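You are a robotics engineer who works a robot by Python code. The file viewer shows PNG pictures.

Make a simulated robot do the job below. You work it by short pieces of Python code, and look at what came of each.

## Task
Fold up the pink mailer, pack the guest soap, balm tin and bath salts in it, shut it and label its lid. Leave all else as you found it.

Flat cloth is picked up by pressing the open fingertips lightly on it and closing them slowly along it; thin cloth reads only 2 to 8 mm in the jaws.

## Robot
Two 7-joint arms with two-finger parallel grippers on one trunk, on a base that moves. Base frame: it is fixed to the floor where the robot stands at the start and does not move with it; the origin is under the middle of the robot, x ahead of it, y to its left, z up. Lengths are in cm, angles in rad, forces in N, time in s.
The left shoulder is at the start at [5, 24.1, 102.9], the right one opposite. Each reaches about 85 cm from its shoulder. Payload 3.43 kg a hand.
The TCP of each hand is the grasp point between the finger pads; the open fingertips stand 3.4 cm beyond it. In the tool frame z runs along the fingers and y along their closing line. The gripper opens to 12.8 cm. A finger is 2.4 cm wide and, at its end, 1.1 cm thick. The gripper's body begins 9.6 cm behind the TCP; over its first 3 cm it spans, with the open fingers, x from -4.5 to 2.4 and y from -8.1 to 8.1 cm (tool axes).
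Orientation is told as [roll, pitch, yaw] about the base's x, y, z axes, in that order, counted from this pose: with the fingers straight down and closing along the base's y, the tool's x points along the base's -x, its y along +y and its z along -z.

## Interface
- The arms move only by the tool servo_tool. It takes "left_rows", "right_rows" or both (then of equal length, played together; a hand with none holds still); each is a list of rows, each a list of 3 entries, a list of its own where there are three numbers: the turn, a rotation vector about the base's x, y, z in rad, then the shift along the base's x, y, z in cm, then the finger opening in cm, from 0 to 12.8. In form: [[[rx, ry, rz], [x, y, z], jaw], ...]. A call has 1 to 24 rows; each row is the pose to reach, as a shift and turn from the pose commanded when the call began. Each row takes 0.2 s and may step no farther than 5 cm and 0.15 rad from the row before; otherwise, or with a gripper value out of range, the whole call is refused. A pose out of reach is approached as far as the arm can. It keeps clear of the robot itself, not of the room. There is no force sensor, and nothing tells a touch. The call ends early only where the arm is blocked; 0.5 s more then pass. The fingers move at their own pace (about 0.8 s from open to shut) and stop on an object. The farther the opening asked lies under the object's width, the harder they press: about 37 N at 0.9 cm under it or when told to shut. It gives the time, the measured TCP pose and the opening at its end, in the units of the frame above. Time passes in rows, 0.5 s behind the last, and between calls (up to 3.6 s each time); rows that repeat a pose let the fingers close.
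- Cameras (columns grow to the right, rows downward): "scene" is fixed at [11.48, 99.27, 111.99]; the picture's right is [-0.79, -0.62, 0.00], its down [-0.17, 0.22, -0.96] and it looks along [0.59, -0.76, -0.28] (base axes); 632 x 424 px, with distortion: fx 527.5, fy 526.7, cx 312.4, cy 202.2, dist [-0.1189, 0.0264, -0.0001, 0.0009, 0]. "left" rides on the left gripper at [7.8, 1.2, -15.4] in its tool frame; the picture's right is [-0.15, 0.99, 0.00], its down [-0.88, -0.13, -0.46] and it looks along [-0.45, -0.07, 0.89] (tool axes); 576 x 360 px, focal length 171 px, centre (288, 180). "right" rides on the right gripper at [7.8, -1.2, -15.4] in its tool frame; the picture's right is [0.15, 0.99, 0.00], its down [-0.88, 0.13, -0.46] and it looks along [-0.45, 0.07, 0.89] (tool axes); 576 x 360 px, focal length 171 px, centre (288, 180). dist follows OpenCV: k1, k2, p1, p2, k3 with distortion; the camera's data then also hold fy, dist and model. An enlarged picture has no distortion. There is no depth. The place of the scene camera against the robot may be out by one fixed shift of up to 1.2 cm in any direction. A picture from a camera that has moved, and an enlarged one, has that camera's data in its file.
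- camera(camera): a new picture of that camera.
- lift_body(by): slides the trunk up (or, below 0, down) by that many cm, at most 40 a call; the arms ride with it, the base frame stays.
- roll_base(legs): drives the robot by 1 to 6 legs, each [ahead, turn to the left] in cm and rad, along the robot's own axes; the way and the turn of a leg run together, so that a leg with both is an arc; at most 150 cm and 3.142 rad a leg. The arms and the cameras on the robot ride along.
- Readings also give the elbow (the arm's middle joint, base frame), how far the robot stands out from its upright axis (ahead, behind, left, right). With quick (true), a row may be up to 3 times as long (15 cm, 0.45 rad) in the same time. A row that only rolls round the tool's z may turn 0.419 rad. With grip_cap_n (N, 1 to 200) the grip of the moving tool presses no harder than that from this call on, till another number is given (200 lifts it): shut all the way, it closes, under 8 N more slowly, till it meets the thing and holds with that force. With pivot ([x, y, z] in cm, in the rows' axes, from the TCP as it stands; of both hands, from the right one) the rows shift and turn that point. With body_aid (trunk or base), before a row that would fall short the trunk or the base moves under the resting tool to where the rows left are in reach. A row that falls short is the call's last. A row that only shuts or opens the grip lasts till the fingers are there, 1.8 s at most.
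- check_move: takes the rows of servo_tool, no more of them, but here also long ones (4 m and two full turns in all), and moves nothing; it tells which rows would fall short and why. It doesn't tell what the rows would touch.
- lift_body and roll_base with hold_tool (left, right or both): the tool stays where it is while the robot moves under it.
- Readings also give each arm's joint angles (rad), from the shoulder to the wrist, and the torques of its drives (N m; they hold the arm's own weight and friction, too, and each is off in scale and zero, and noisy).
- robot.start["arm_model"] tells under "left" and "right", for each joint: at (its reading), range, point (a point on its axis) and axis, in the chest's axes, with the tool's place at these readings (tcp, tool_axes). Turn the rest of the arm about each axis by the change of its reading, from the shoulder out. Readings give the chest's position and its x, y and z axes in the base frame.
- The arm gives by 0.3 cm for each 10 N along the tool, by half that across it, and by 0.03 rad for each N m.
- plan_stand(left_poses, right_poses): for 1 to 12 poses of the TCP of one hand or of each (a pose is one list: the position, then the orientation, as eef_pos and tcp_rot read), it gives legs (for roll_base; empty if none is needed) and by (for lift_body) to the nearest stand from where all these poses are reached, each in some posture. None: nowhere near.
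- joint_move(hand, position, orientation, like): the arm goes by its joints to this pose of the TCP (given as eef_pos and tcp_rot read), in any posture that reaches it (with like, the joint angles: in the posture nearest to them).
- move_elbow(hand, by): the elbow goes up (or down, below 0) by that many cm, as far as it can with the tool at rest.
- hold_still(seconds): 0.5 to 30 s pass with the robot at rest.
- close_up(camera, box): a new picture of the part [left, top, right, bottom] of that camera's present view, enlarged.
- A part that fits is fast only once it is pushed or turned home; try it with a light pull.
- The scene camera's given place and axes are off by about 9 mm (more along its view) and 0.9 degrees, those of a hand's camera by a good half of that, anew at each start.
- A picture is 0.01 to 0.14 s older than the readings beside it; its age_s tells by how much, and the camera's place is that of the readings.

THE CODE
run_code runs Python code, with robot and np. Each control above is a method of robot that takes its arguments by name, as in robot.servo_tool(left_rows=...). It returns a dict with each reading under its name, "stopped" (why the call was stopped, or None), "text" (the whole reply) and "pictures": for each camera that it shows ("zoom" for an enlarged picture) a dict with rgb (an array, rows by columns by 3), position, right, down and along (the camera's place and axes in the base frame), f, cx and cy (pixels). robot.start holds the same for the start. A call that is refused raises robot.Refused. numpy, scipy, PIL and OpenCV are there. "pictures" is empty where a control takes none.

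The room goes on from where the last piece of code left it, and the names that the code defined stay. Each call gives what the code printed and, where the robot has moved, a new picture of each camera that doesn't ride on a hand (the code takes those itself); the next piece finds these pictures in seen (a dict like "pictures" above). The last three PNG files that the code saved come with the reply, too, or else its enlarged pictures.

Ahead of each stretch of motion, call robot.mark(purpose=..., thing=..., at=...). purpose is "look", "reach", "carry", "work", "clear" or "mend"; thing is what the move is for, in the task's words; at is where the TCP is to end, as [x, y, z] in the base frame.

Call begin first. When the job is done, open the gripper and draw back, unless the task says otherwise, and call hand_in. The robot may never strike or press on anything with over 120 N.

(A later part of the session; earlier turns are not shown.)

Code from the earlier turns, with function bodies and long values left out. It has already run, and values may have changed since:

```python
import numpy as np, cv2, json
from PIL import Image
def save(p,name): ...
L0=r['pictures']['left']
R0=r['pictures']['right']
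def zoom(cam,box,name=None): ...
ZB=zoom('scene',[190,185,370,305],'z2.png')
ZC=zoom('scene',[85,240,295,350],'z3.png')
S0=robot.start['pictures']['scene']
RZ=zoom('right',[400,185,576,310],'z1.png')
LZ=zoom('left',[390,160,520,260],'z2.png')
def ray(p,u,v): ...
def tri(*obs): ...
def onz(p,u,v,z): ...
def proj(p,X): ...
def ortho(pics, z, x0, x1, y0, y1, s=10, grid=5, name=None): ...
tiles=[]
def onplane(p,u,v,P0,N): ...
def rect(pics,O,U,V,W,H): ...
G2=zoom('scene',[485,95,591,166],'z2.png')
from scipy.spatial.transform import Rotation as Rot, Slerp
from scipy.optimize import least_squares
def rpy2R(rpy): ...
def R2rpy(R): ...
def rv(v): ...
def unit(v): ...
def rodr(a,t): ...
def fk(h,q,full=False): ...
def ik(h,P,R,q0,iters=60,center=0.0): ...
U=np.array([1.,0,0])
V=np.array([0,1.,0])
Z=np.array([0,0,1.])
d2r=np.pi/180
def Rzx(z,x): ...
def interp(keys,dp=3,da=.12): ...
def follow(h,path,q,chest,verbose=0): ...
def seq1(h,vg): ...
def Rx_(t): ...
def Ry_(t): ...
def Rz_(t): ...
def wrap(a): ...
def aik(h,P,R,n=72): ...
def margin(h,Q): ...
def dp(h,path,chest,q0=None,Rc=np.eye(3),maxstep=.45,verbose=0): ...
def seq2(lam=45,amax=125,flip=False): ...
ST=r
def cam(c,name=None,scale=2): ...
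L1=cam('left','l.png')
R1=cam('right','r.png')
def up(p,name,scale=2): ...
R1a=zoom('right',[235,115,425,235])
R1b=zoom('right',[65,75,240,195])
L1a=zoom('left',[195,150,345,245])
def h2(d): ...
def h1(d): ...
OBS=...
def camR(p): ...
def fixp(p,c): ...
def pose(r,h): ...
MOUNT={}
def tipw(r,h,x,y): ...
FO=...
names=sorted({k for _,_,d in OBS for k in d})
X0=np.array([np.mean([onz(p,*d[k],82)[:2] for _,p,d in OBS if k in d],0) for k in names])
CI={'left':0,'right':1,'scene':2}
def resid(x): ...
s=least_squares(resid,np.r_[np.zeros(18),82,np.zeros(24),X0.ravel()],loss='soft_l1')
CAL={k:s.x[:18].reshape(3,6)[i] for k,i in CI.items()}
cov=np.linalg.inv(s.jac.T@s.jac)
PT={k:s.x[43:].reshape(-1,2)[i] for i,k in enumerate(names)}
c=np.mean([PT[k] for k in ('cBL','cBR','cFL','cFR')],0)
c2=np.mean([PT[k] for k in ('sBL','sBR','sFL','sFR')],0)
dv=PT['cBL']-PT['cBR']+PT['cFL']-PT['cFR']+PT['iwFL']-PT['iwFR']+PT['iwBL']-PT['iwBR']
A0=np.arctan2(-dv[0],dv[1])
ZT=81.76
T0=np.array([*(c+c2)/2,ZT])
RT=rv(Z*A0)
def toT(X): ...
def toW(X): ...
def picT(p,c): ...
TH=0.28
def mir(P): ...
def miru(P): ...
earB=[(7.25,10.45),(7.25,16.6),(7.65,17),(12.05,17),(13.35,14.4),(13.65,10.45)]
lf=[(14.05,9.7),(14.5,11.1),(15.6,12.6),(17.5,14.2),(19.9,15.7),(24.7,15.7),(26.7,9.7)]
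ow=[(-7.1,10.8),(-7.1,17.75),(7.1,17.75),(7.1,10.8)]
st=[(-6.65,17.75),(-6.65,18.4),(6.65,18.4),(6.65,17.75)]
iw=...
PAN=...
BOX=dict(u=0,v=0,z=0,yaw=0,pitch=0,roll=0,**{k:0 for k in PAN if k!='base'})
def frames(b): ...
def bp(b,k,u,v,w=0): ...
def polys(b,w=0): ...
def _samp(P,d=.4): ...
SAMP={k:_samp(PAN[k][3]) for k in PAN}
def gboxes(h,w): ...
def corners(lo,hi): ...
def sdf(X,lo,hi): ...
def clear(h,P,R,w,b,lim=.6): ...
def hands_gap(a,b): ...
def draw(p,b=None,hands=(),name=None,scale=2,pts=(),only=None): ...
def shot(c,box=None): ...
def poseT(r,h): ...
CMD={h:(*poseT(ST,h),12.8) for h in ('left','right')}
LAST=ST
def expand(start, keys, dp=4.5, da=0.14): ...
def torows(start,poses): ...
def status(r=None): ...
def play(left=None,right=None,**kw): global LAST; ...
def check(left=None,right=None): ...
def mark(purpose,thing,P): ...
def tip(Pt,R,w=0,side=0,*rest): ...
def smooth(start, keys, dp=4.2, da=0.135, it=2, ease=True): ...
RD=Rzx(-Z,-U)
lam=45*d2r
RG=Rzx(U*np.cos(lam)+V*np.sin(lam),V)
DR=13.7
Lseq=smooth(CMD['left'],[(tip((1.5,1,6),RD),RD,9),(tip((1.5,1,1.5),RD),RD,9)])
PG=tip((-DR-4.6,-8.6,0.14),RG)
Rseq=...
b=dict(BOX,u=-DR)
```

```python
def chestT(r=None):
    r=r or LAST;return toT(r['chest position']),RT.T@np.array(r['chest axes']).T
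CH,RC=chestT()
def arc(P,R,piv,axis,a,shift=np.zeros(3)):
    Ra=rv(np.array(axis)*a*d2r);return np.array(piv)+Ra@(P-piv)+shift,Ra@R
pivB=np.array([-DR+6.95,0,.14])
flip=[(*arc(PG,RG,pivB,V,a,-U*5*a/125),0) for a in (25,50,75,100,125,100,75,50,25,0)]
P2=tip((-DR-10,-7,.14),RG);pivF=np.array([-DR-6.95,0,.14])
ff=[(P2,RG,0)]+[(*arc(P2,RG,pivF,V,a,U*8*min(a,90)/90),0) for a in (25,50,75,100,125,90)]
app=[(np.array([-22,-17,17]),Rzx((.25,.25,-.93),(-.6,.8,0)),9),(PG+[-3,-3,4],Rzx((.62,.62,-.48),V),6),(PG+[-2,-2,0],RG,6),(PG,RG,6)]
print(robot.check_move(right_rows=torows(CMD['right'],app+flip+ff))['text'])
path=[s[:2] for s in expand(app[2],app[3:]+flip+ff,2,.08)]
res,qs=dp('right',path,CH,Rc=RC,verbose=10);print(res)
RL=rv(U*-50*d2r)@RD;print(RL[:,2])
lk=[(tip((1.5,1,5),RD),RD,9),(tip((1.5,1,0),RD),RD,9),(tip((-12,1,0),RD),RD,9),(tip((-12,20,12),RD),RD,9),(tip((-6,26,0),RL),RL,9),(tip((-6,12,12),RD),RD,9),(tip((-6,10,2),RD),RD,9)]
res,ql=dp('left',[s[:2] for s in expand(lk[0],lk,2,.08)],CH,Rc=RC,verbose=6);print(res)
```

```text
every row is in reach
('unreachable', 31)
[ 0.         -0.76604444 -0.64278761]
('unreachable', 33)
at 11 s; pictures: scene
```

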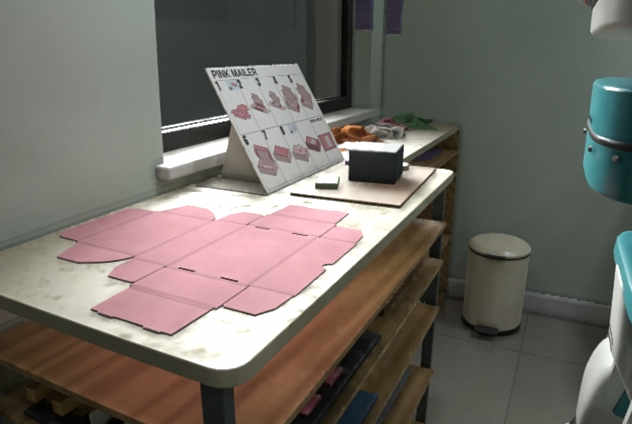

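```python
lk=[(tip((1.5,1,7),RD),RD,9),(tip((1.5,1,0),RD),RD,9),(tip((-12,1,0),RD),RD,9),(tip((-12,20,12),RD),RD,9),(tip((-10,20,2),RL),RL,9),(tip((-8,12,12),RD),RD,9),(tip((-8,10,2),RD),RD,9)]
res,ql=dp('left',[s[:2] for s in expand(lk[0],lk,2,.08)],CH,Rc=RC,verbose=6);print(res)
q0=np.array(LAST['left_joint angles']);print(q0)
Q,E=aik('left',RC.T@(lk[0][0]-CH),RC.T@RD,36)
for q,e in zip(Q,E):
    if e[1]>21:
        tr=np.array([CH+RC@fk('left',q0+(q-q0)*t)[0] for t in np.linspace(0,1,6)])
        print(q.round(2),e.round(),'m %.2f'%margin('left',q),'d %.1f'%np.abs(q-q0).sum(),tr[1:-1].round().tolist())
```

```text
0 [ 1.48  0.06 -1.65  0.73  1.57 -1.45  0.65] [36. 24. -3.]
6 [ 1.37  0.16 -1.69  0.96  1.49 -1.34  0.8 ] [35. 27. -6.]
12 [ 1.41  0.41 -1.75  1.55  1.43 -1.33  1.15] [34. 35. -5.]
18 [ 1.63  0.68 -1.85  1.71  1.58 -1.32  1.  ] [30. 42.  1.]
24 [ 1.69  0.93 -1.8   1.72  1.68 -1.37  0.75] [25. 48.  2.]
30 [ 1.16  1.05 -1.37  1.45  1.94 -1.22  0.24] [21. 50. -6.]
36 [ 1.01  0.97 -1.23  1.29  2.04 -1.24  0.06] [ 21.  49. -10.]
42 [ 1.48  0.82 -1.6   1.56  1.69 -1.32  0.7 ] [28. 45. -2.]
48 [ 1.52  0.59 -1.69  1.51  1.53 -1.42  0.91] [32. 40. -2.]
('ok', 0.39, 4.4)
[-0.243  2.327  0.873  2.08  -0.691  1.583 -2.19 ]
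[ 1.23 -0.02 -0.9   0.73  0.84 -1.71  0.55] [35. 22. -9.] m 0.30 d 14.5 [[-16.0, 19.0, 58.0], [-5.0, 48.0, 62.0], [9.0, 57.0, 34.0], [14.0, 29.0, 11.0]]
[ 1.28  0.01 -1.06  0.73  1.   -1.66  0.59] [35. 23. -8.] m 0.35 d 14.8 [[-16.0, 19.0, 57.0], [-4.0, 47.0, 60.0], [10.0, 54.0, 33.0], [15.0, 26.0, 11.0]]
[ 1.33  0.04 -1.23  0.73  1.17 -1.61  0.62] [35. 23. -7.] m 0.40 d 15.2 [[-16.0, 19.0, 57.0], [-3.0, 46.0, 59.0], [11.0, 51.0, 31.0], [15.0, 23.0, 10.0]]
[ 1.39  0.06 -1.4   0.73  1.33 -1.55  0.64] [36. 24. -5.] m 0.46 d 15.5 [[-16.0, 19.0, 56.0], [-3.0, 45.0, 58.0], [12.0, 48.0, 30.0], [14.0, 20.0, 10.0]]
[ 1.45  0.06 -1.56  0.73  1.49 -1.48  0.65] [36. 24. -4.] m 0.46 d 15.8 [[-17.0, 19.0, 55.0], [-2.0, 44.0, 56.0], [13.0, 45.0, 29.0], [14.0, 17.0, 10.0]]
[ 1.51  0.06 -1.73  0.73  1.65 -1.42  0.65] [36. 24. -2.] m 0.46 d 16.2 [[-17.0, 19.0, 55.0], [-2.0, 43.0, 55.0], [13.0, 41.0, 27.0], [13.0, 15.0, 9.0]]
[ 1.57  0.04 -1.9   0.73  1.82 -1.36  0.64] [36. 24. -1.] m 0.44 d 16.5 [[-17.0, 19.0, 55.0], [-1.0, 42.0, 53.0], [14.0, 38.0, 25.0], [12.0, 12.0, 8.0]]
[ 1.63  0.02 -2.06  0.73  1.99 -1.3   0.62] [36. 23.  1.] m 0.42 d 16.8 [[-17.0, 19.0, 54.0], [-1.0, 41.0, 51.0], [14.0, 35.0, 23.0], [11.0, 9.0, 7.0]]
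[ 1.68 -0.02 -2.23  0.73  2.16 -1.24  0.59] [36. 22.  2.] m 0.34 d 17.2 [[-18.0, 19.0, 54.0], [-0.0, 40.0, 50.0], [14.0, 31.0, 21.0], [10.0, 7.0, 6.0]]
[ 1.23 -0.02 -0.9   0.73 -2.31  1.71 -2.59] [35. 22. -9.] m 0.30 d 9.1 [[-21.0, 32.0, 43.0], [-15.0, 43.0, 31.0], [-8.0, 35.0, 15.0], [-1.0, 17.0, 7.0]]
[ 1.28  0.01 -1.06  0.73 -2.14  1.66 -2.55] [35. 23. -8.] m 0.35 d 9.0 [[-21.0, 32.0, 42.0], [-15.0, 41.0, 30.0], [-8.0, 33.0, 15.0], [-2.0, 15.0, 8.0]]
[ 1.33  0.04 -1.23  0.73 -1.97  1.61 -2.52] [35. 23. -7.] m 0.40 d 9.0 [[-21.0, 31.0, 42.0], [-15.0, 40.0, 30.0], [-8.0, 31.0, 15.0], [-3.0, 13.0, 8.0]]
[ 1.39  0.06 -1.4   0.73 -1.81  1.55 -2.5 ] [36. 24. -5.] m 0.46 d 9.0 [[-21.0, 31.0, 41.0], [-15.0, 38.0, 29.0], [-8.0, 28.0, 15.0], [-3.0, 12.0, 8.0]]
[ 1.45  0.06 -1.56  0.73 -1.65  1.48 -2.49] [36. 24. -4.] m 0.46 d 9.1 [[-21.0, 30.0, 41.0], [-15.0, 37.0, 29.0], [-8.0, 26.0, 15.0], [-4.0, 10.0, 8.0]]
[ 1.51  0.06 -1.73  0.73 -1.49  1.42 -2.49] [36. 24. -2.] m 0.46 d 9.2 [[-22.0, 30.0, 41.0], [-15.0, 35.0, 28.0], [-8.0, 23.0, 15.0], [-5.0, 8.0, 8.0]]
[ 1.57  0.04 -1.9   0.73 -1.32  1.36 -2.5 ] [36. 24. -1.] m 0.44 d 9.4 [[-22.0, 29.0, 40.0], [-15.0, 34.0, 28.0], [-9.0, 21.0, 15.0], [-6.0, 6.0, 8.0]]
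[ 1.63  0.02 -2.06  0.73 -1.15  1.3  -2.52] [36. 23.  1.] m 0.42 d 9.5 [[-22.0, 29.0, 40.0], [-15.0, 32.0, 27.0], [-9.0, 18.0, 15.0], [-7.0, 4.0, 8.0]]
[ 1.68 -0.02 -2.23  0.73 -0.98  1.24 -2.55] [36. 22.  2.] m 0.34 d 9.7 [[-22.0, 28.0, 39.0], [-16.0, 30.0, 27.0], [-10.0, 15.0, 14.0], [-8.0, 2.0, 7.0]]
at 11 s; pictures: none, as the robot has not moved
```

```python
def jmove(h,P,R,like=None):
    global LAST
    kw=dict(hand=h,position=[float(x) for x in toW(P)],orientation=[float(x) for x in R2rpy(RT@R)])
    if like is not None:kw['like']=[float(x) for x in like]
    r=robot.joint_move(**kw);LAST=r
    if r['stopped']:print('STOPPED',r['text'])
    CMD[h]=(np.array(P,float),R,CMD[h][2]);return r
mark('reach','pink mailer',tip((1,0.5,0),RD))
r=jmove('left',tip((1,0.5,7),RD),RD,like=[1.48,.06,-1.65,.73,-1.57,1.45,-2.49]);status()
Rseq=smooth(CMD['right'],app[:3])
Lseq=smooth(CMD['left'],[(tip((1,0.5,1.2),RD),RD,12.8)],dp=1.2)
check(Lseq,Rseq)
print(len(Rseq),min(hands_gap(Lseq[-1],s) for s in Rseq),[clear('right',*s,BOX,2.5) for s in Rseq])
```

```text
left P [ 1.04  0.65 10.44] err [0.04 0.15 0.04] [-0.    -0.003 -0.001] w 12.8 q [ 1.47  0.07 -1.62  0.76 -1.6   1.46 -2.46] m 0.47
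right P [-15.34 -13.91  36.37] err [-0.01  0.02  0.  ] [0. 0. 0.] w 12.83 q [ 1.76  0.36 -1.19  1.57 -1.38  2.01 -1.85] m 0.00
left 6 rows: every row is in reach
right 19 rows: every row is in reach
19 9.3 [{}, {}, {}, {}, {}, {}, {}, {}, {}, {}, {}, {}, {}, {}, {}, {}, {}, {}, {}]
at 16 s; pictures: scene
```

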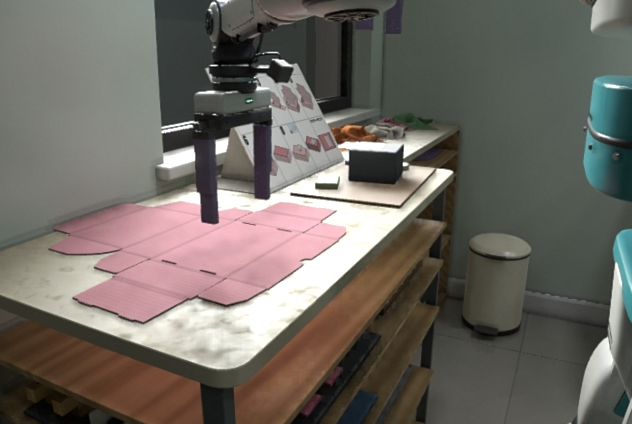

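```python
print(r['text'])
def stiles(boxes): return [shot('scene',[l,t,l+106,t+71]) for l,t in boxes]
TL9=[(40,180),(140,180),(230,180),(280,200),(40,240),(140,240),(230,240),(60,280),(160,280)]
tl=stiles(TL9)
ortho([shot('scene')]+tl,0.3,-19,40,-32,32,s=16,grid=2,name='o1.png')
L2=shot('left');draw(L2,None,[('left',*poseT(LAST,'left'),12.8)],'l.png')
draw(shot('scene',[150,0,350,230]),None,[('left',*poseT(LAST,'left'),12.8)],'d.png');
```

```text
t: 16.1
left_eef_pos: [66.71, 47.3, 92.2]
left_tcp_rot: [0.0, -0.003, 0.189]
left_width: 12.8
left_joint angles: [1.468, 0.066, -1.621, 0.764, -1.602, 1.456, -2.457]
left_joint torques: [17.13, -0.88, 4.46, 0.03, 0.07, 0.06, 0.12]
left_elbow: [39.64, 59.4, 119.37]
right_eef_pos: [53.38, 29.9, 118.13]
right_tcp_rot: [0.0, 0.002, 0.206]
right_width: 12.83
right_joint angles: [1.756, 0.356, -1.192, 1.571, -1.379, 2.007, -1.85]
right_joint torques: [12.34, 0.59, 6.26, 0.6, 0.03, 0.05, 0.05]
right_elbow: [49.23, 3.22, 128.6]
trunk travel left (down, up): [-39.4, 0.7]
robot x, y, heading: [9.65, 28.27, 0.207]
stands out: [64.8, 28.0, 30.6, 40.0]
chest position: [9.31, 28.44, 122.48]
chest axes: [[0.9785, 0.2063, 0.0001], [-0.2063, 0.9785, -0.0002], [-0.0001, 0.0002, 1.0]]
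at 16 s; pictures: o1.png, l.png, d.png
```

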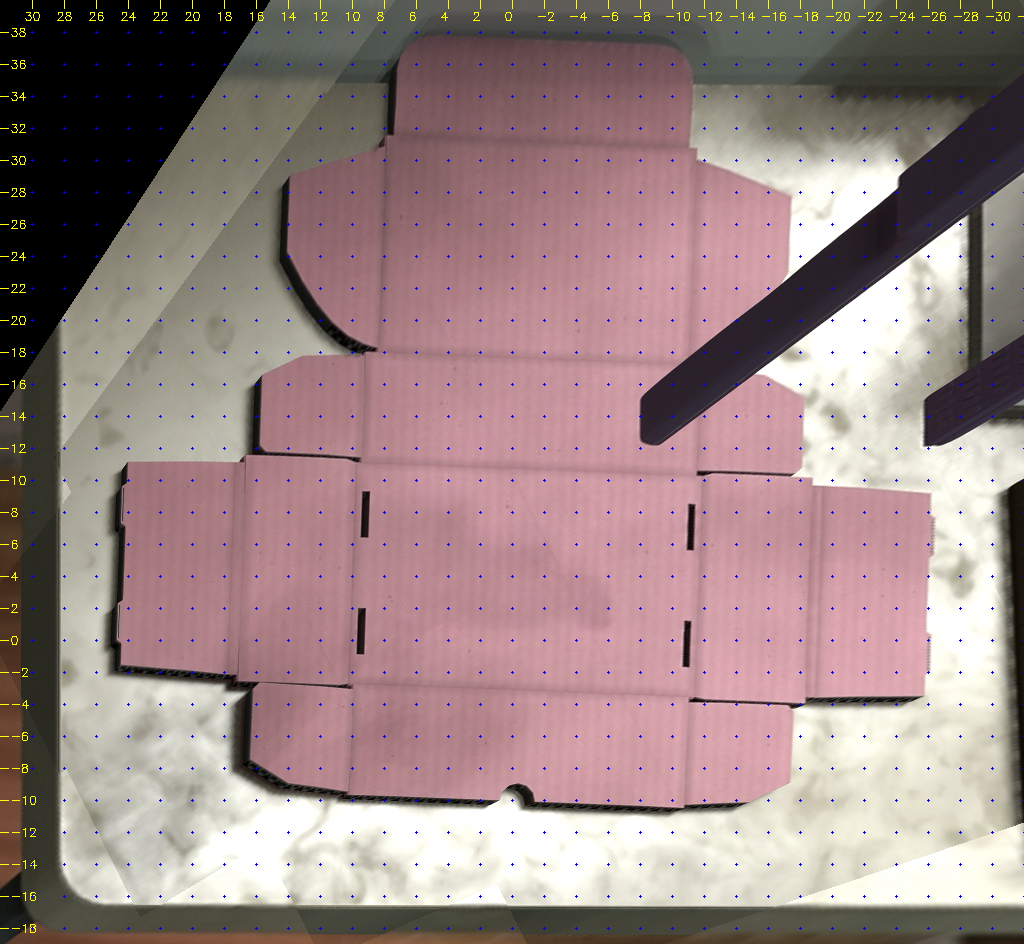

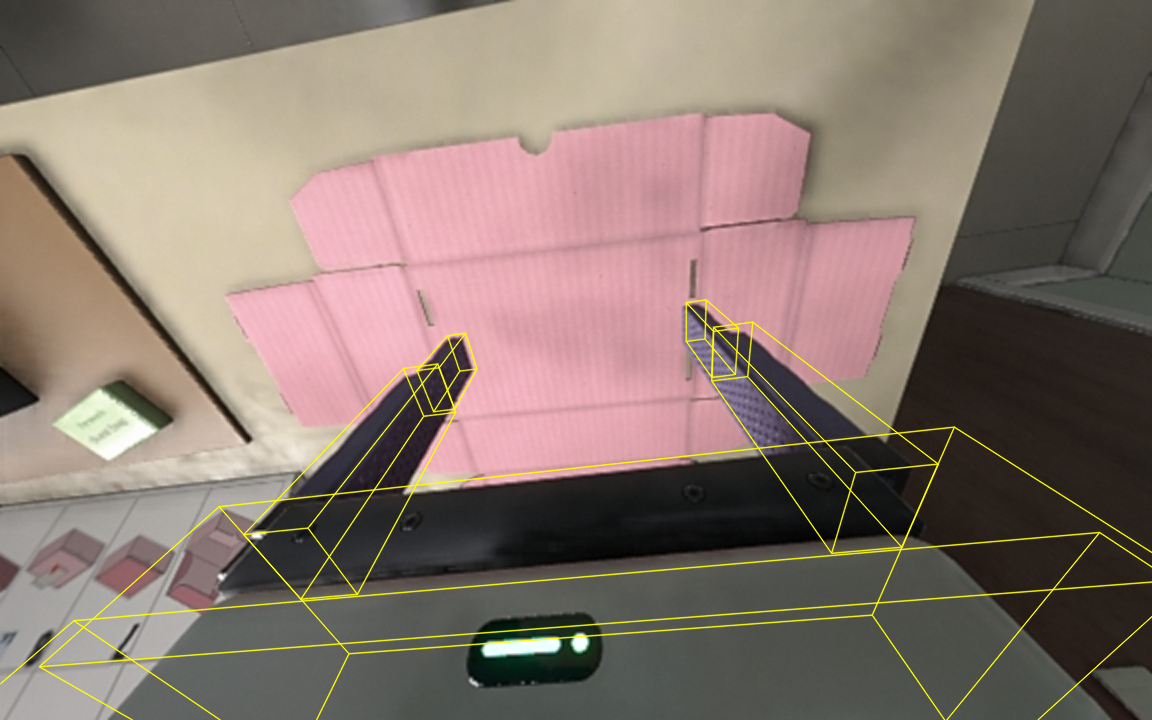

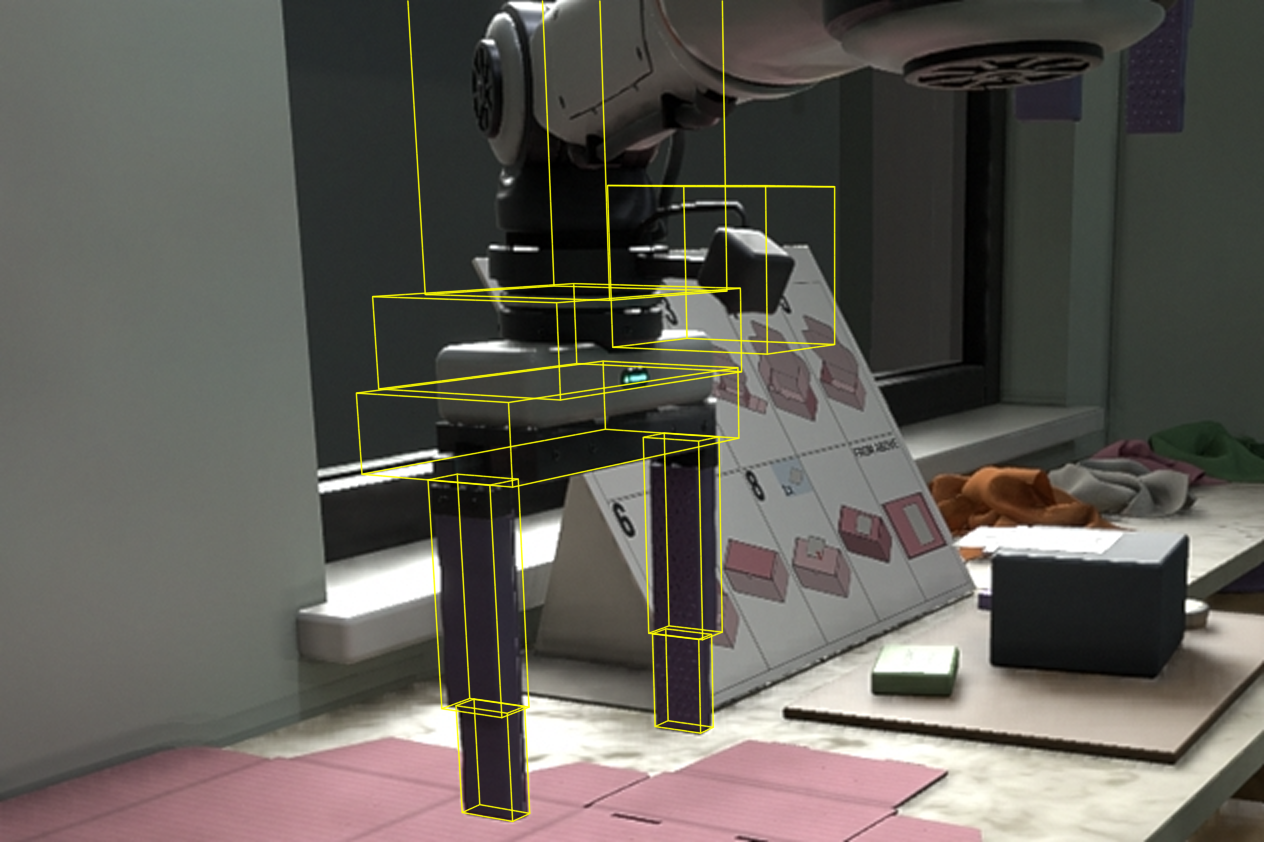

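```python
def gboxes(h,w):
    s=1 if h=='left' else -1;a=w/2
    return {'f+':[(-1.2,a,-.9),(1.2,a+1.1,3.4)],'f-':[(-1.2,-a-1.1,-.9),(1.2,-a,3.4)],
    'F+':[(-1.3,a,-9.6),(1.3,a+1.6,-.9)],'F-':[(-1.3,-a-1.6,-9.6),(1.3,-a,-.9)],
    'body':[(-4.5,-5,-14.3),(2.4,5,-9.6)],'rail':[(-1.8,-max(7.3,a+1.7),-14.3),(2.4,max(7.3,a+1.7),-9.6)],
    'wrist':[(-3.8,-3.8,-28),(3.8,3.8,-14.3)],'cam':[(4,s*1.2-2.2,-19.5),(10.2,s*1.2+2.2,-14.8)]}
BOX.update(u=3.75,v=-.8,yaw=-2.05)
RP=rv(Z*-1*d2r)@rv(V*-10*d2r)@RD;print(RP[:,2])
Lseq=expand(CMD['left'],[(tip((4.5,0,1.6),RP),RP,12.8,6)]);Lseq+=[Lseq[-1]]*0
Lseq+=expand(Lseq[-1],[(tip((4.5,0,.2),RP),RP,12.8,5)])
app[2]=(PG+[-1.2,-1.2,0],RG,6)
Rseq=smooth(CMD['right'],app[:3])
check(Lseq,Rseq)
mark('reach','pink mailer',Lseq[-1][0])
play(Lseq,Rseq);status()
R2=shot('right');draw(R2,BOX,[],'r.png')
draw(shot('scene'),BOX,[('left',*poseT(LAST,'left'),12.8),('right',*poseT(LAST,'right'),6)],'d.png');
```

```text
[ 0.17362173 -0.00303058 -0.98480775]
left 11 rows: every row is in reach
right 19 rows: every row is in reach
left P [ 3.97 -0.1   4.1 ] err [ 0.06 -0.11  0.55] [-0.001 -0.002  0.001] w 12.8 q [ 1.38  0.04 -1.7   0.74 -1.72  1.2  -2.43] m 0.45
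right P [-21.94 -12.33   0.32] err [-0.04 -0.12  0.18] [ 0.004 -0.002 -0.001] w 6.02 q [-0.11  0.68 -0.92  1.71 -2.52 -0.49 -1.83] m 0.34
at 22 s; pictures: scene, r.png, d.png
```

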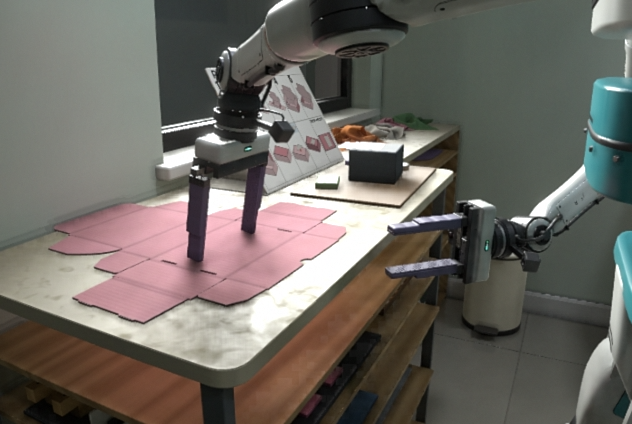

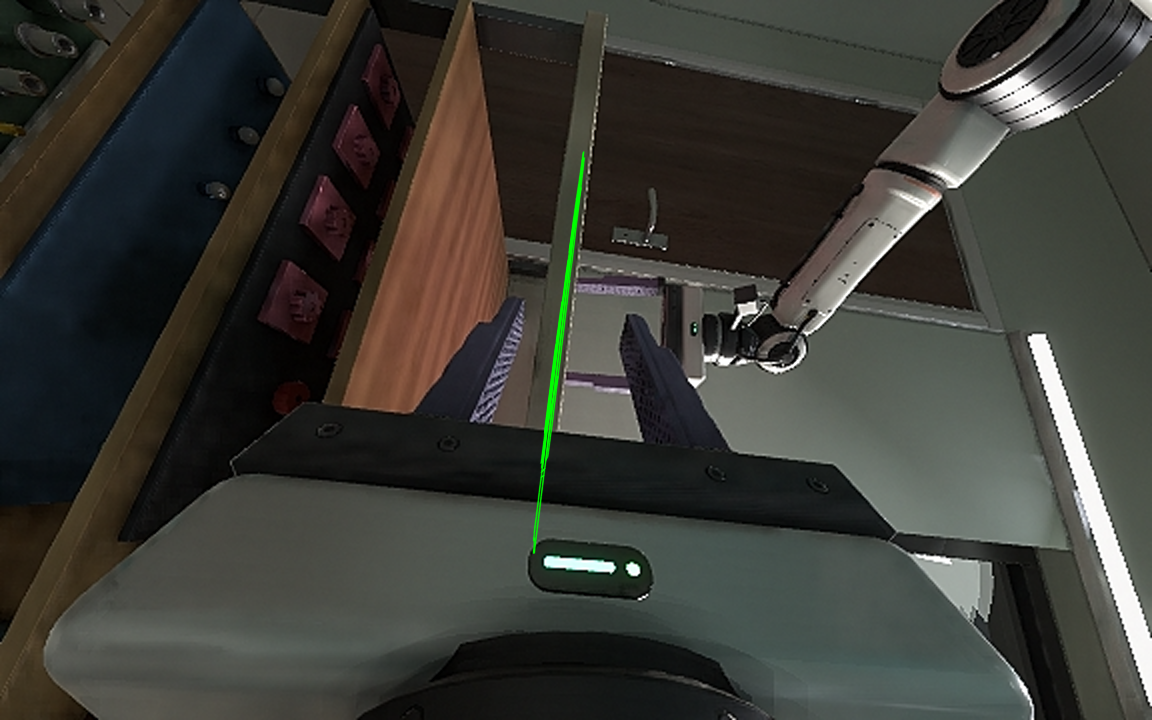

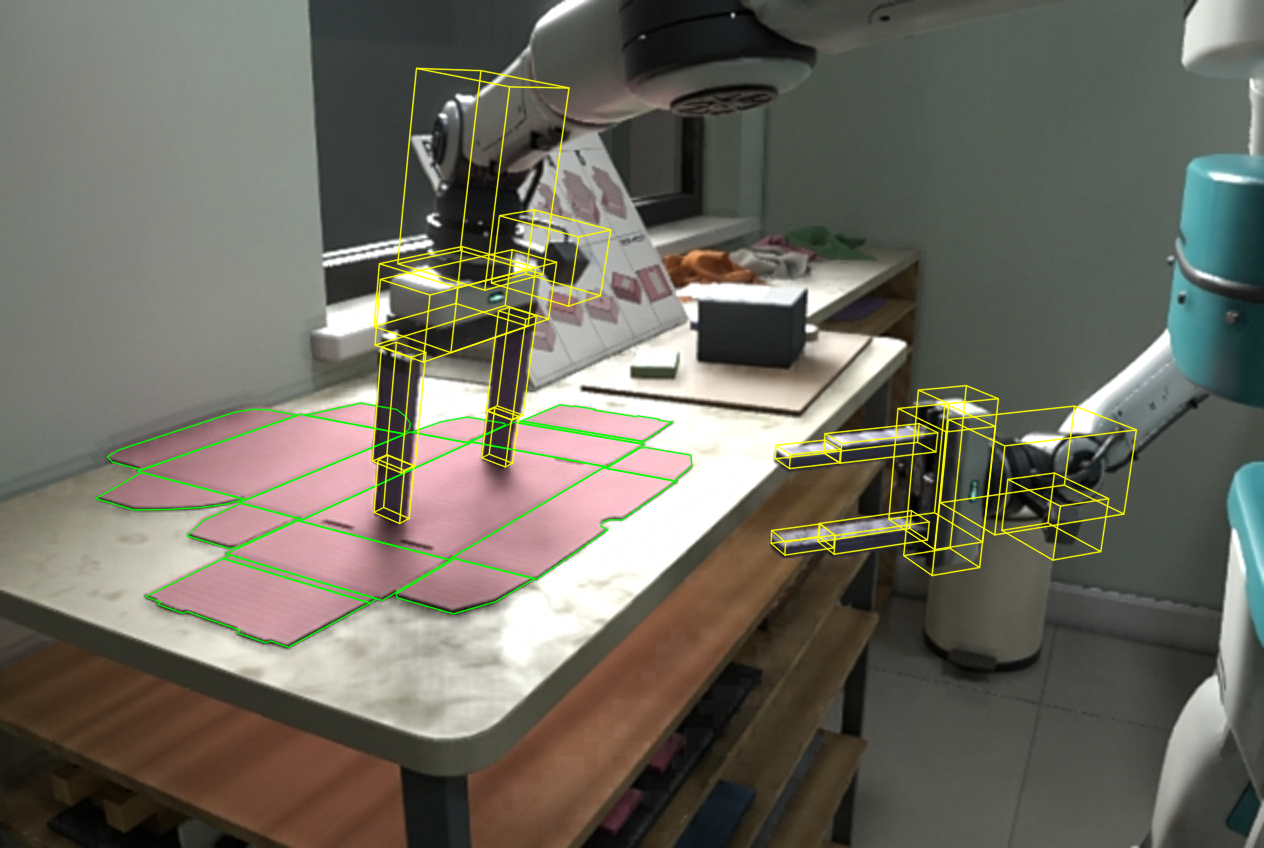

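```python
print(LAST['left_joint torques'],LAST['chest position'])
def carry(P,R,b0,b1,k='base'):
    R0_,t0=frames(b0)[k];R1_,t1=frames(b1)[k];M=R1_@R0_.T;return M@(P-t0)+t1,M@R
b1=dict(BOX,u=-DR,v=0,yaw=0)
P,R=carry(*CMD['left'][:2],BOX,b1)
Lseq=smooth(CMD['left'],[(P+[0,0,.2],R,12.8)],dp=2.0)
check(Lseq)
mark('work','pink mailer',Lseq[-1][0])
play(Lseq);status();BOX.update(b1)
R2=shot('right');draw(R2,None,[],'r.png')
L2=shot('left');draw(L2,BOX,[],'l.png')
draw(shot('scene',[150,170,500,400]),BOX,[('right',*poseT(LAST,'right'),6)],'d.png');
```

```text
[12.22, -0.65, 3.04, 0.27, 0.24, -0.26, 0.13] [9.26, 28.28, 122.24]
left 10 rows: every row is in reach
left P [-13.58   0.75   4.11] err [-0.01 -0.07  0.36] [-0.001 -0.007 -0.007] w 12.8 q [ 1.42  0.42 -1.82  1.75 -1.95  1.27 -1.72] m 0.74
right P [-21.91 -12.31   0.32] err [-0.   -0.11  0.18] [0.001 0.002 0.   ] w 6.02 q [-0.11  0.68 -0.92  1.71 -2.52 -0.48 -1.83] m 0.34
at 25 s; pictures: scene, r.png, l.png, d.png
```

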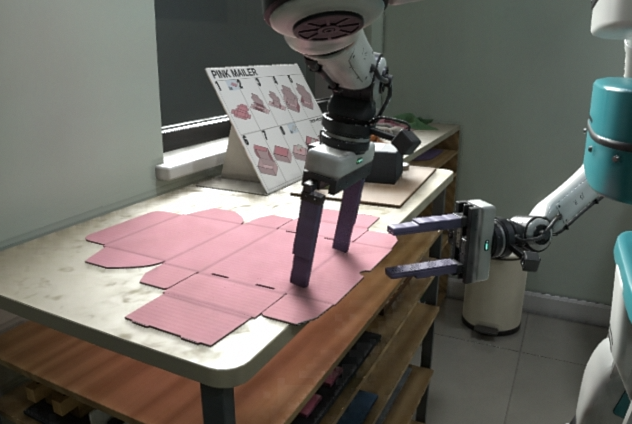

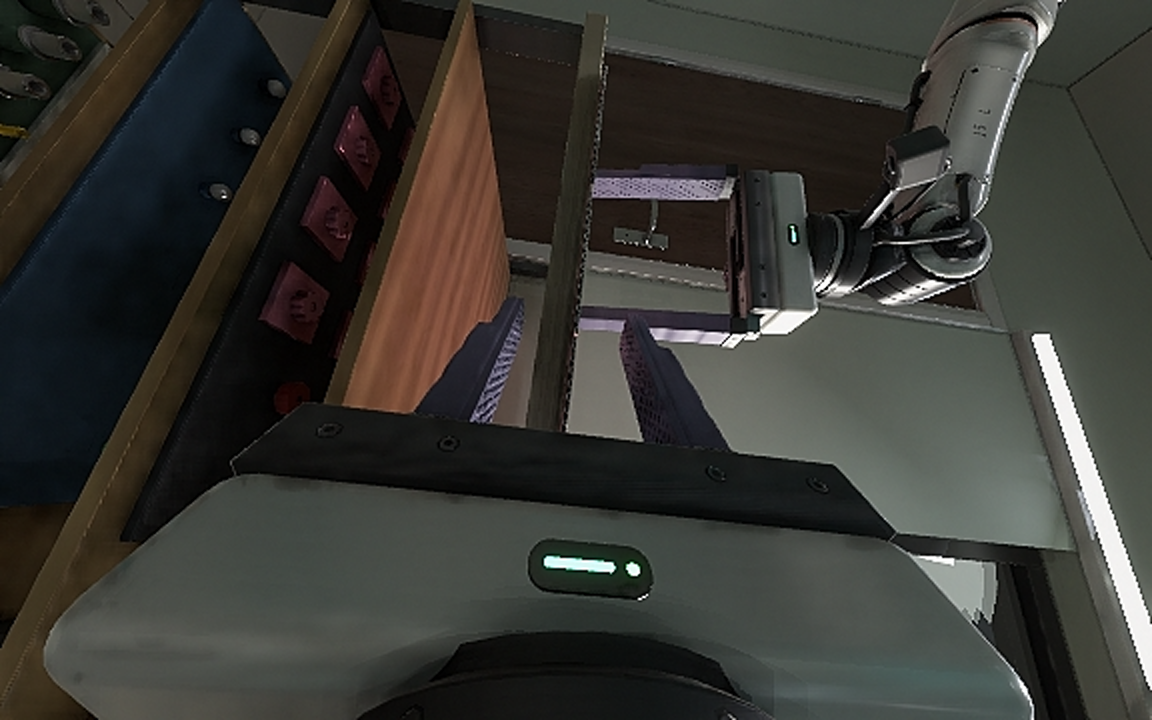

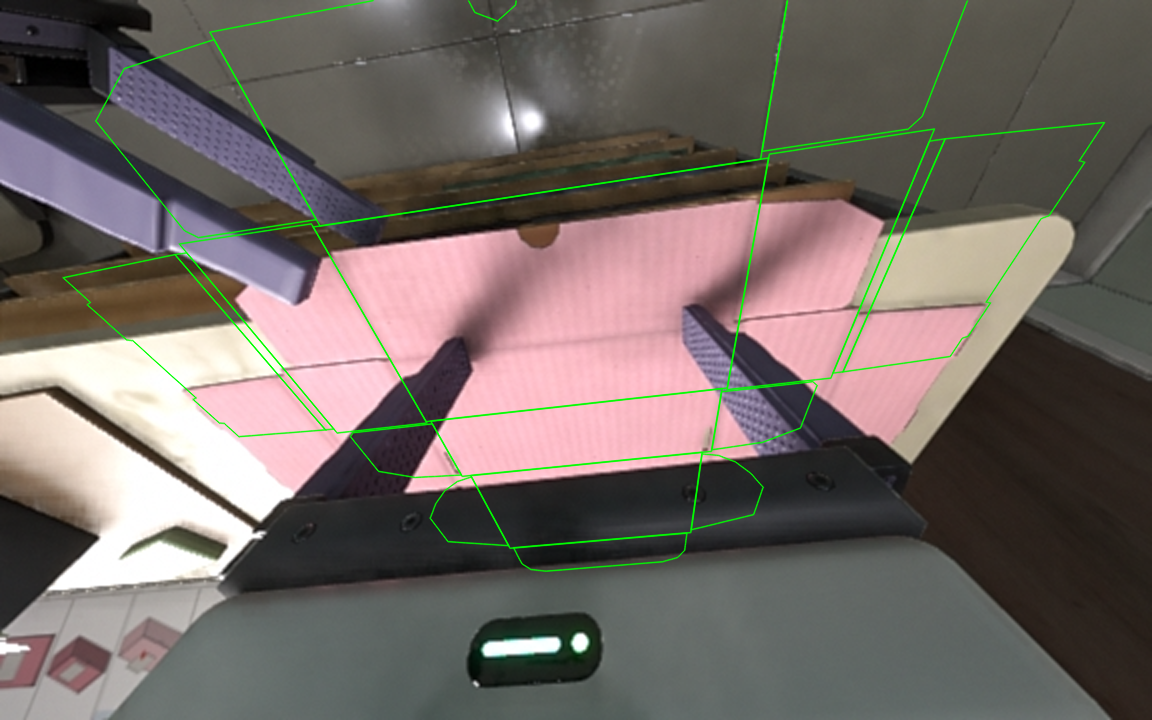

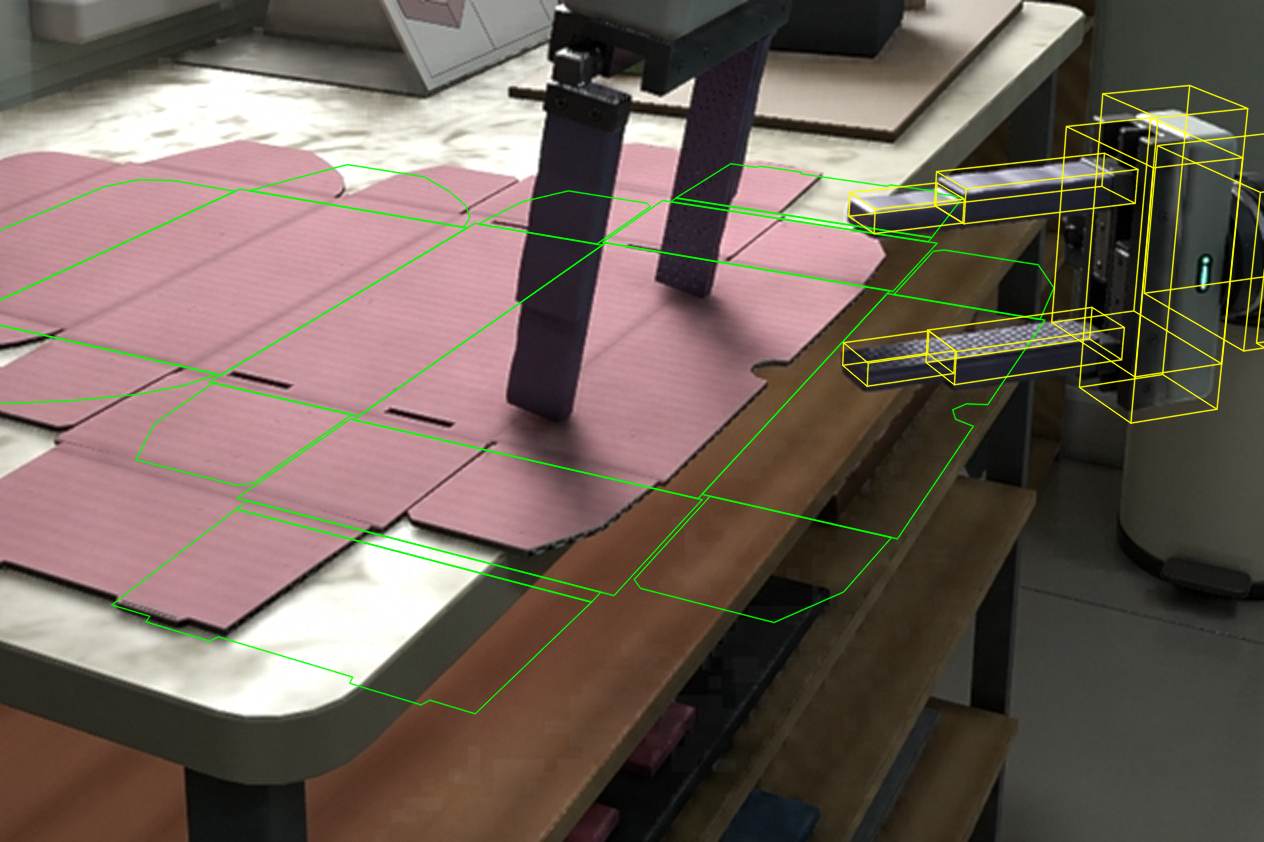

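```python
def fit(b,free,obs,prior=None,verbose=True):
    # obs: list of (pic, scale, [(panel,u,v,w,px,py),...])
    def res(x):
        bb=dict(b,**dict(zip(free,x)));F=frames(bb);out=[]
        for p,sc,L in obs:
            X=np.array([F[k][0]@np.array([u,v,w])+F[k][1] for k,u,v,w,_,_ in L]);d=(X-p['position'])@p['along']
            out.append(((proj(p,X)-(np.array([l[4:] for l in L])+.5)/sc)*d[:,None]/p['f']).ravel())
        out.append((x-np.array([b[k] for k in free]))*1e-3)
        return np.concatenate(out)
    s=least_squares(res,np.array([b[k] for k in free],float),loss='soft_l1',f_scale=.2)
    if verbose:print({k:round(float(v),2) for k,v in zip(free,s.x)},'rms cm',np.sqrt(np.mean(s.fun**2)).round(3),'max',np.abs(s.fun).max().round(2))
    return dict(b,**{k:float(v) for k,v in zip(free,s.x)})
Sx=shot('scene',[150,170,500,400])
t=TH/2
BOX=fit(BOX,['u','v','yaw'],[(Sx,2,[('base',-3.65,10.15,t,421,416),('base',3.65,10.15,t,261,380),('iL',-6.35,25.05,t,222,627),('iR',-6.35,-25.05,t,821,173),('base',-7.1,-10.55,t,728,259)]),
(L2,2,[('F',-12.78,0,t,539,247),('base',-7.1,-10.55,t,387,359),('base',-7.1,10.55,t,735,321),('iL',-6.35,25.05,t,985,305),('iR',-6.35,-25.05,t,186,390)])])
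print(LAST['left_joint torques'])
draw(shot('scene',[270,220,376,291]),None,[('left',*poseT(LAST,'left'),12.8)],'d.png')
draw(shot('right',[270,70,330,190]),None,[],'r.png');
```

```text
{'u': -5.47, 'v': -0.33, 'yaw': -1.05} rms cm 0.132 max 0.43
[9.9, 0.33, 4.05, 1.29, 0.74, 0.06, 0.2]
at 25 s; pictures: d.png, r.png
```

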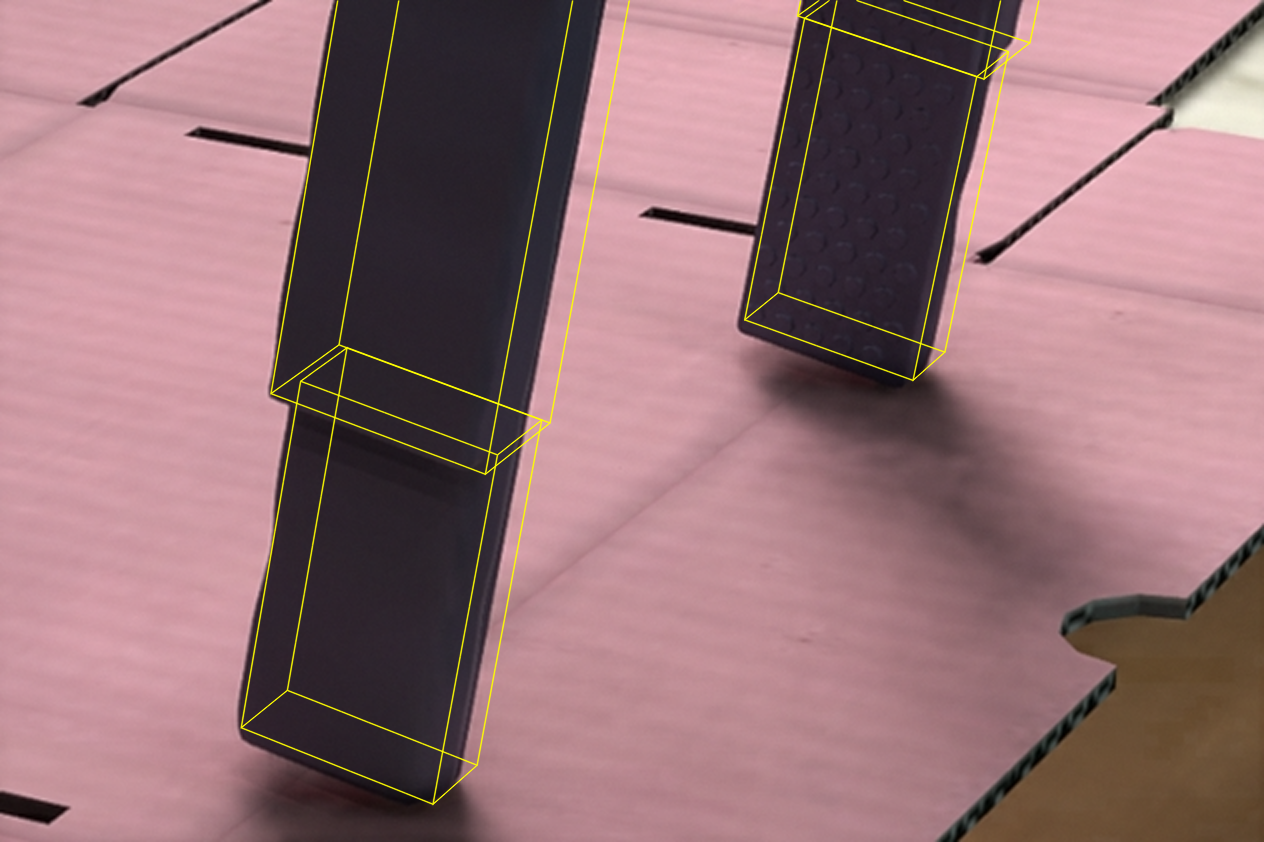

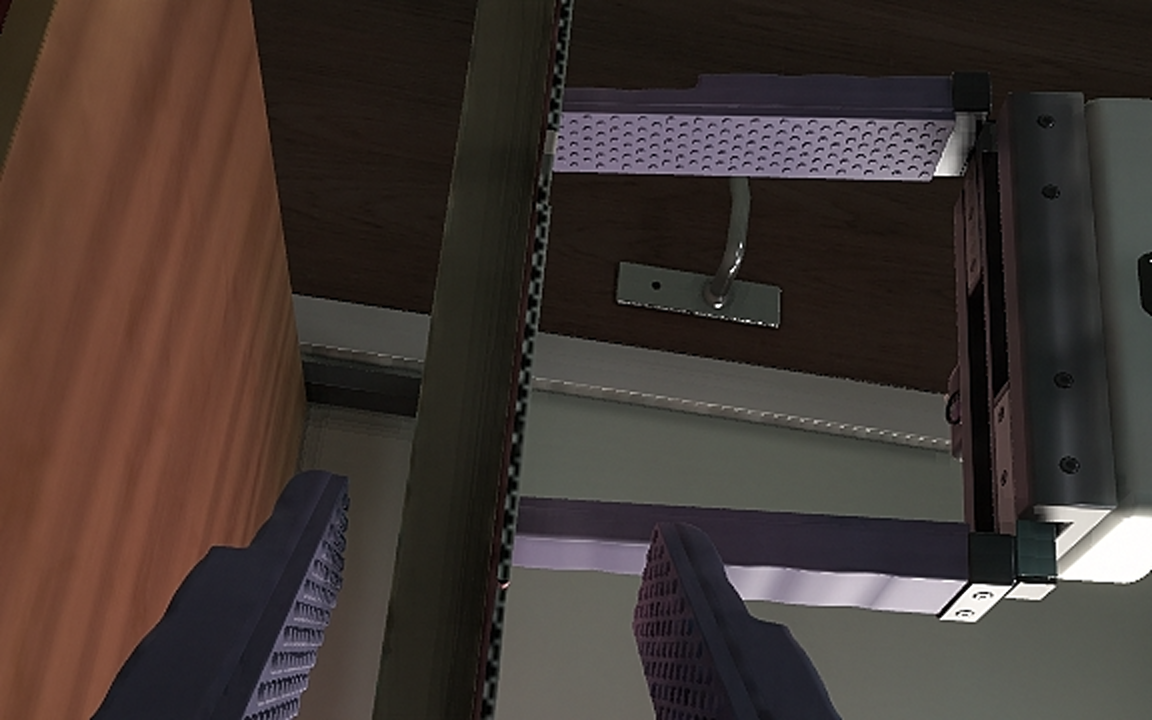

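```python
T0[2]+=0.14
for h in CMD: CMD[h]=(CMD[h][0]-[0,0,.14],CMD[h][1],CMD[h][2])
status()
p=shot('right',[250,110,330,215])
draw(p,BOX,[('right',*poseT(LAST,'right'),6)],'r.png',only=['F','eFR','eFL']);
```

```text
left P [-13.58   0.75   3.97] err [-0.01 -0.07  0.36] [-0.001 -0.007 -0.007] w 12.8 q [ 1.42  0.42 -1.82  1.75 -1.95  1.27 -1.72] m 0.74
right P [-21.91 -12.31   0.18] err [-0.   -0.11  0.18] [0.001 0.002 0.   ] w 6.02 q [-0.11  0.68 -0.92  1.71 -2.52 -0.48 -1.83] m 0.34
at 25 s; pictures: r.png
```

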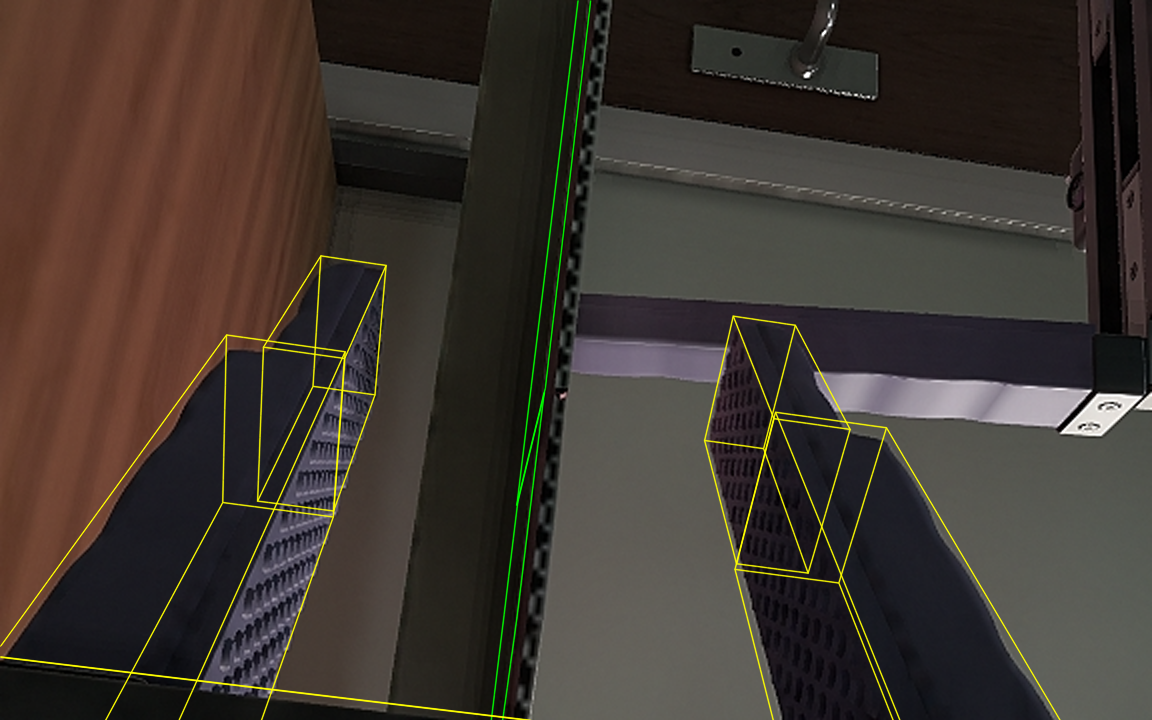

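```python
T0[2]+=0.2
CMD['right']=(poseT(LAST,'right')[0],CMD['right'][1],6)
CMD['left']=(CMD['left'][0]+[0,-.08,-.2+.15],CMD['left'][1],12.8)
LOG=[]
Pa=tip((-17.9,-8.7,.14),RG)
Lseq=smooth(CMD['left'],[(CMD['left'][0]+[0,0,6],CMD['left'][1],10),(tip((-13,24,20),RD),RD,0)])
Rseq=expand(CMD['right'],[(Pa,RG,3,3),(Pa,RG,0,1)])
check(Lseq,Rseq)
mark('reach','pink mailer',Pa)
play(Lseq,Rseq);status()
b1=dict(BOX,u=-DR,v=0,yaw=0)
P,R=carry(*CMD['right'][:2],BOX,b1)
Rseq=smooth(CMD['right'],[(P,R,0)],dp=2.5)
check(None,Rseq)
if LAST['right_width']<.6:
    mark('work','pink mailer',P)
    play(None,Rseq);status();BOX.update(b1)
L2=shot('left',[170,60,470,250]);draw(L2,BOX,[],'l.png')
draw(shot('scene',[150,170,500,400]),BOX,[('right',*poseT(LAST,'right'),0.2)],'d.png');
```

```text
left 9 rows: every row is in reach
right 4 rows: every row is in reach
left P [-13.03  24.12  23.14] err [-0.03  0.12 -0.26] [-0.004  0.001  0.002] w 0.0 q [ 1.76  1.   -1.61  1.74 -1.45  1.67 -2.41] m 0.34
right P [-20.16 -10.92  -0.07] err [ 0.14  0.19 -0.21] [ 0.002 -0.002  0.   ] w 0.26 q [-0.05  0.64 -0.95  1.68 -2.48 -0.46 -1.86] m 0.38
right 5 rows: every row is in reach
left P [-13.05  24.11  23.14] err [-0.05  0.11 -0.26] [-0.002  0.001  0.002] w 0.0 q [ 1.76  1.   -1.61  1.74 -1.45  1.67 -2.41] m 0.34
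right P [-2.855e+01 -1.087e+01 -1.000e-02] err [-0.21  0.17 -0.15] [-0.001 -0.    -0.003] w 0.26 q [-0.26  0.69 -0.95  1.79 -2.5  -0.54 -1.98] m 0.36
at 28 s; pictures: scene, l.png, d.png
```

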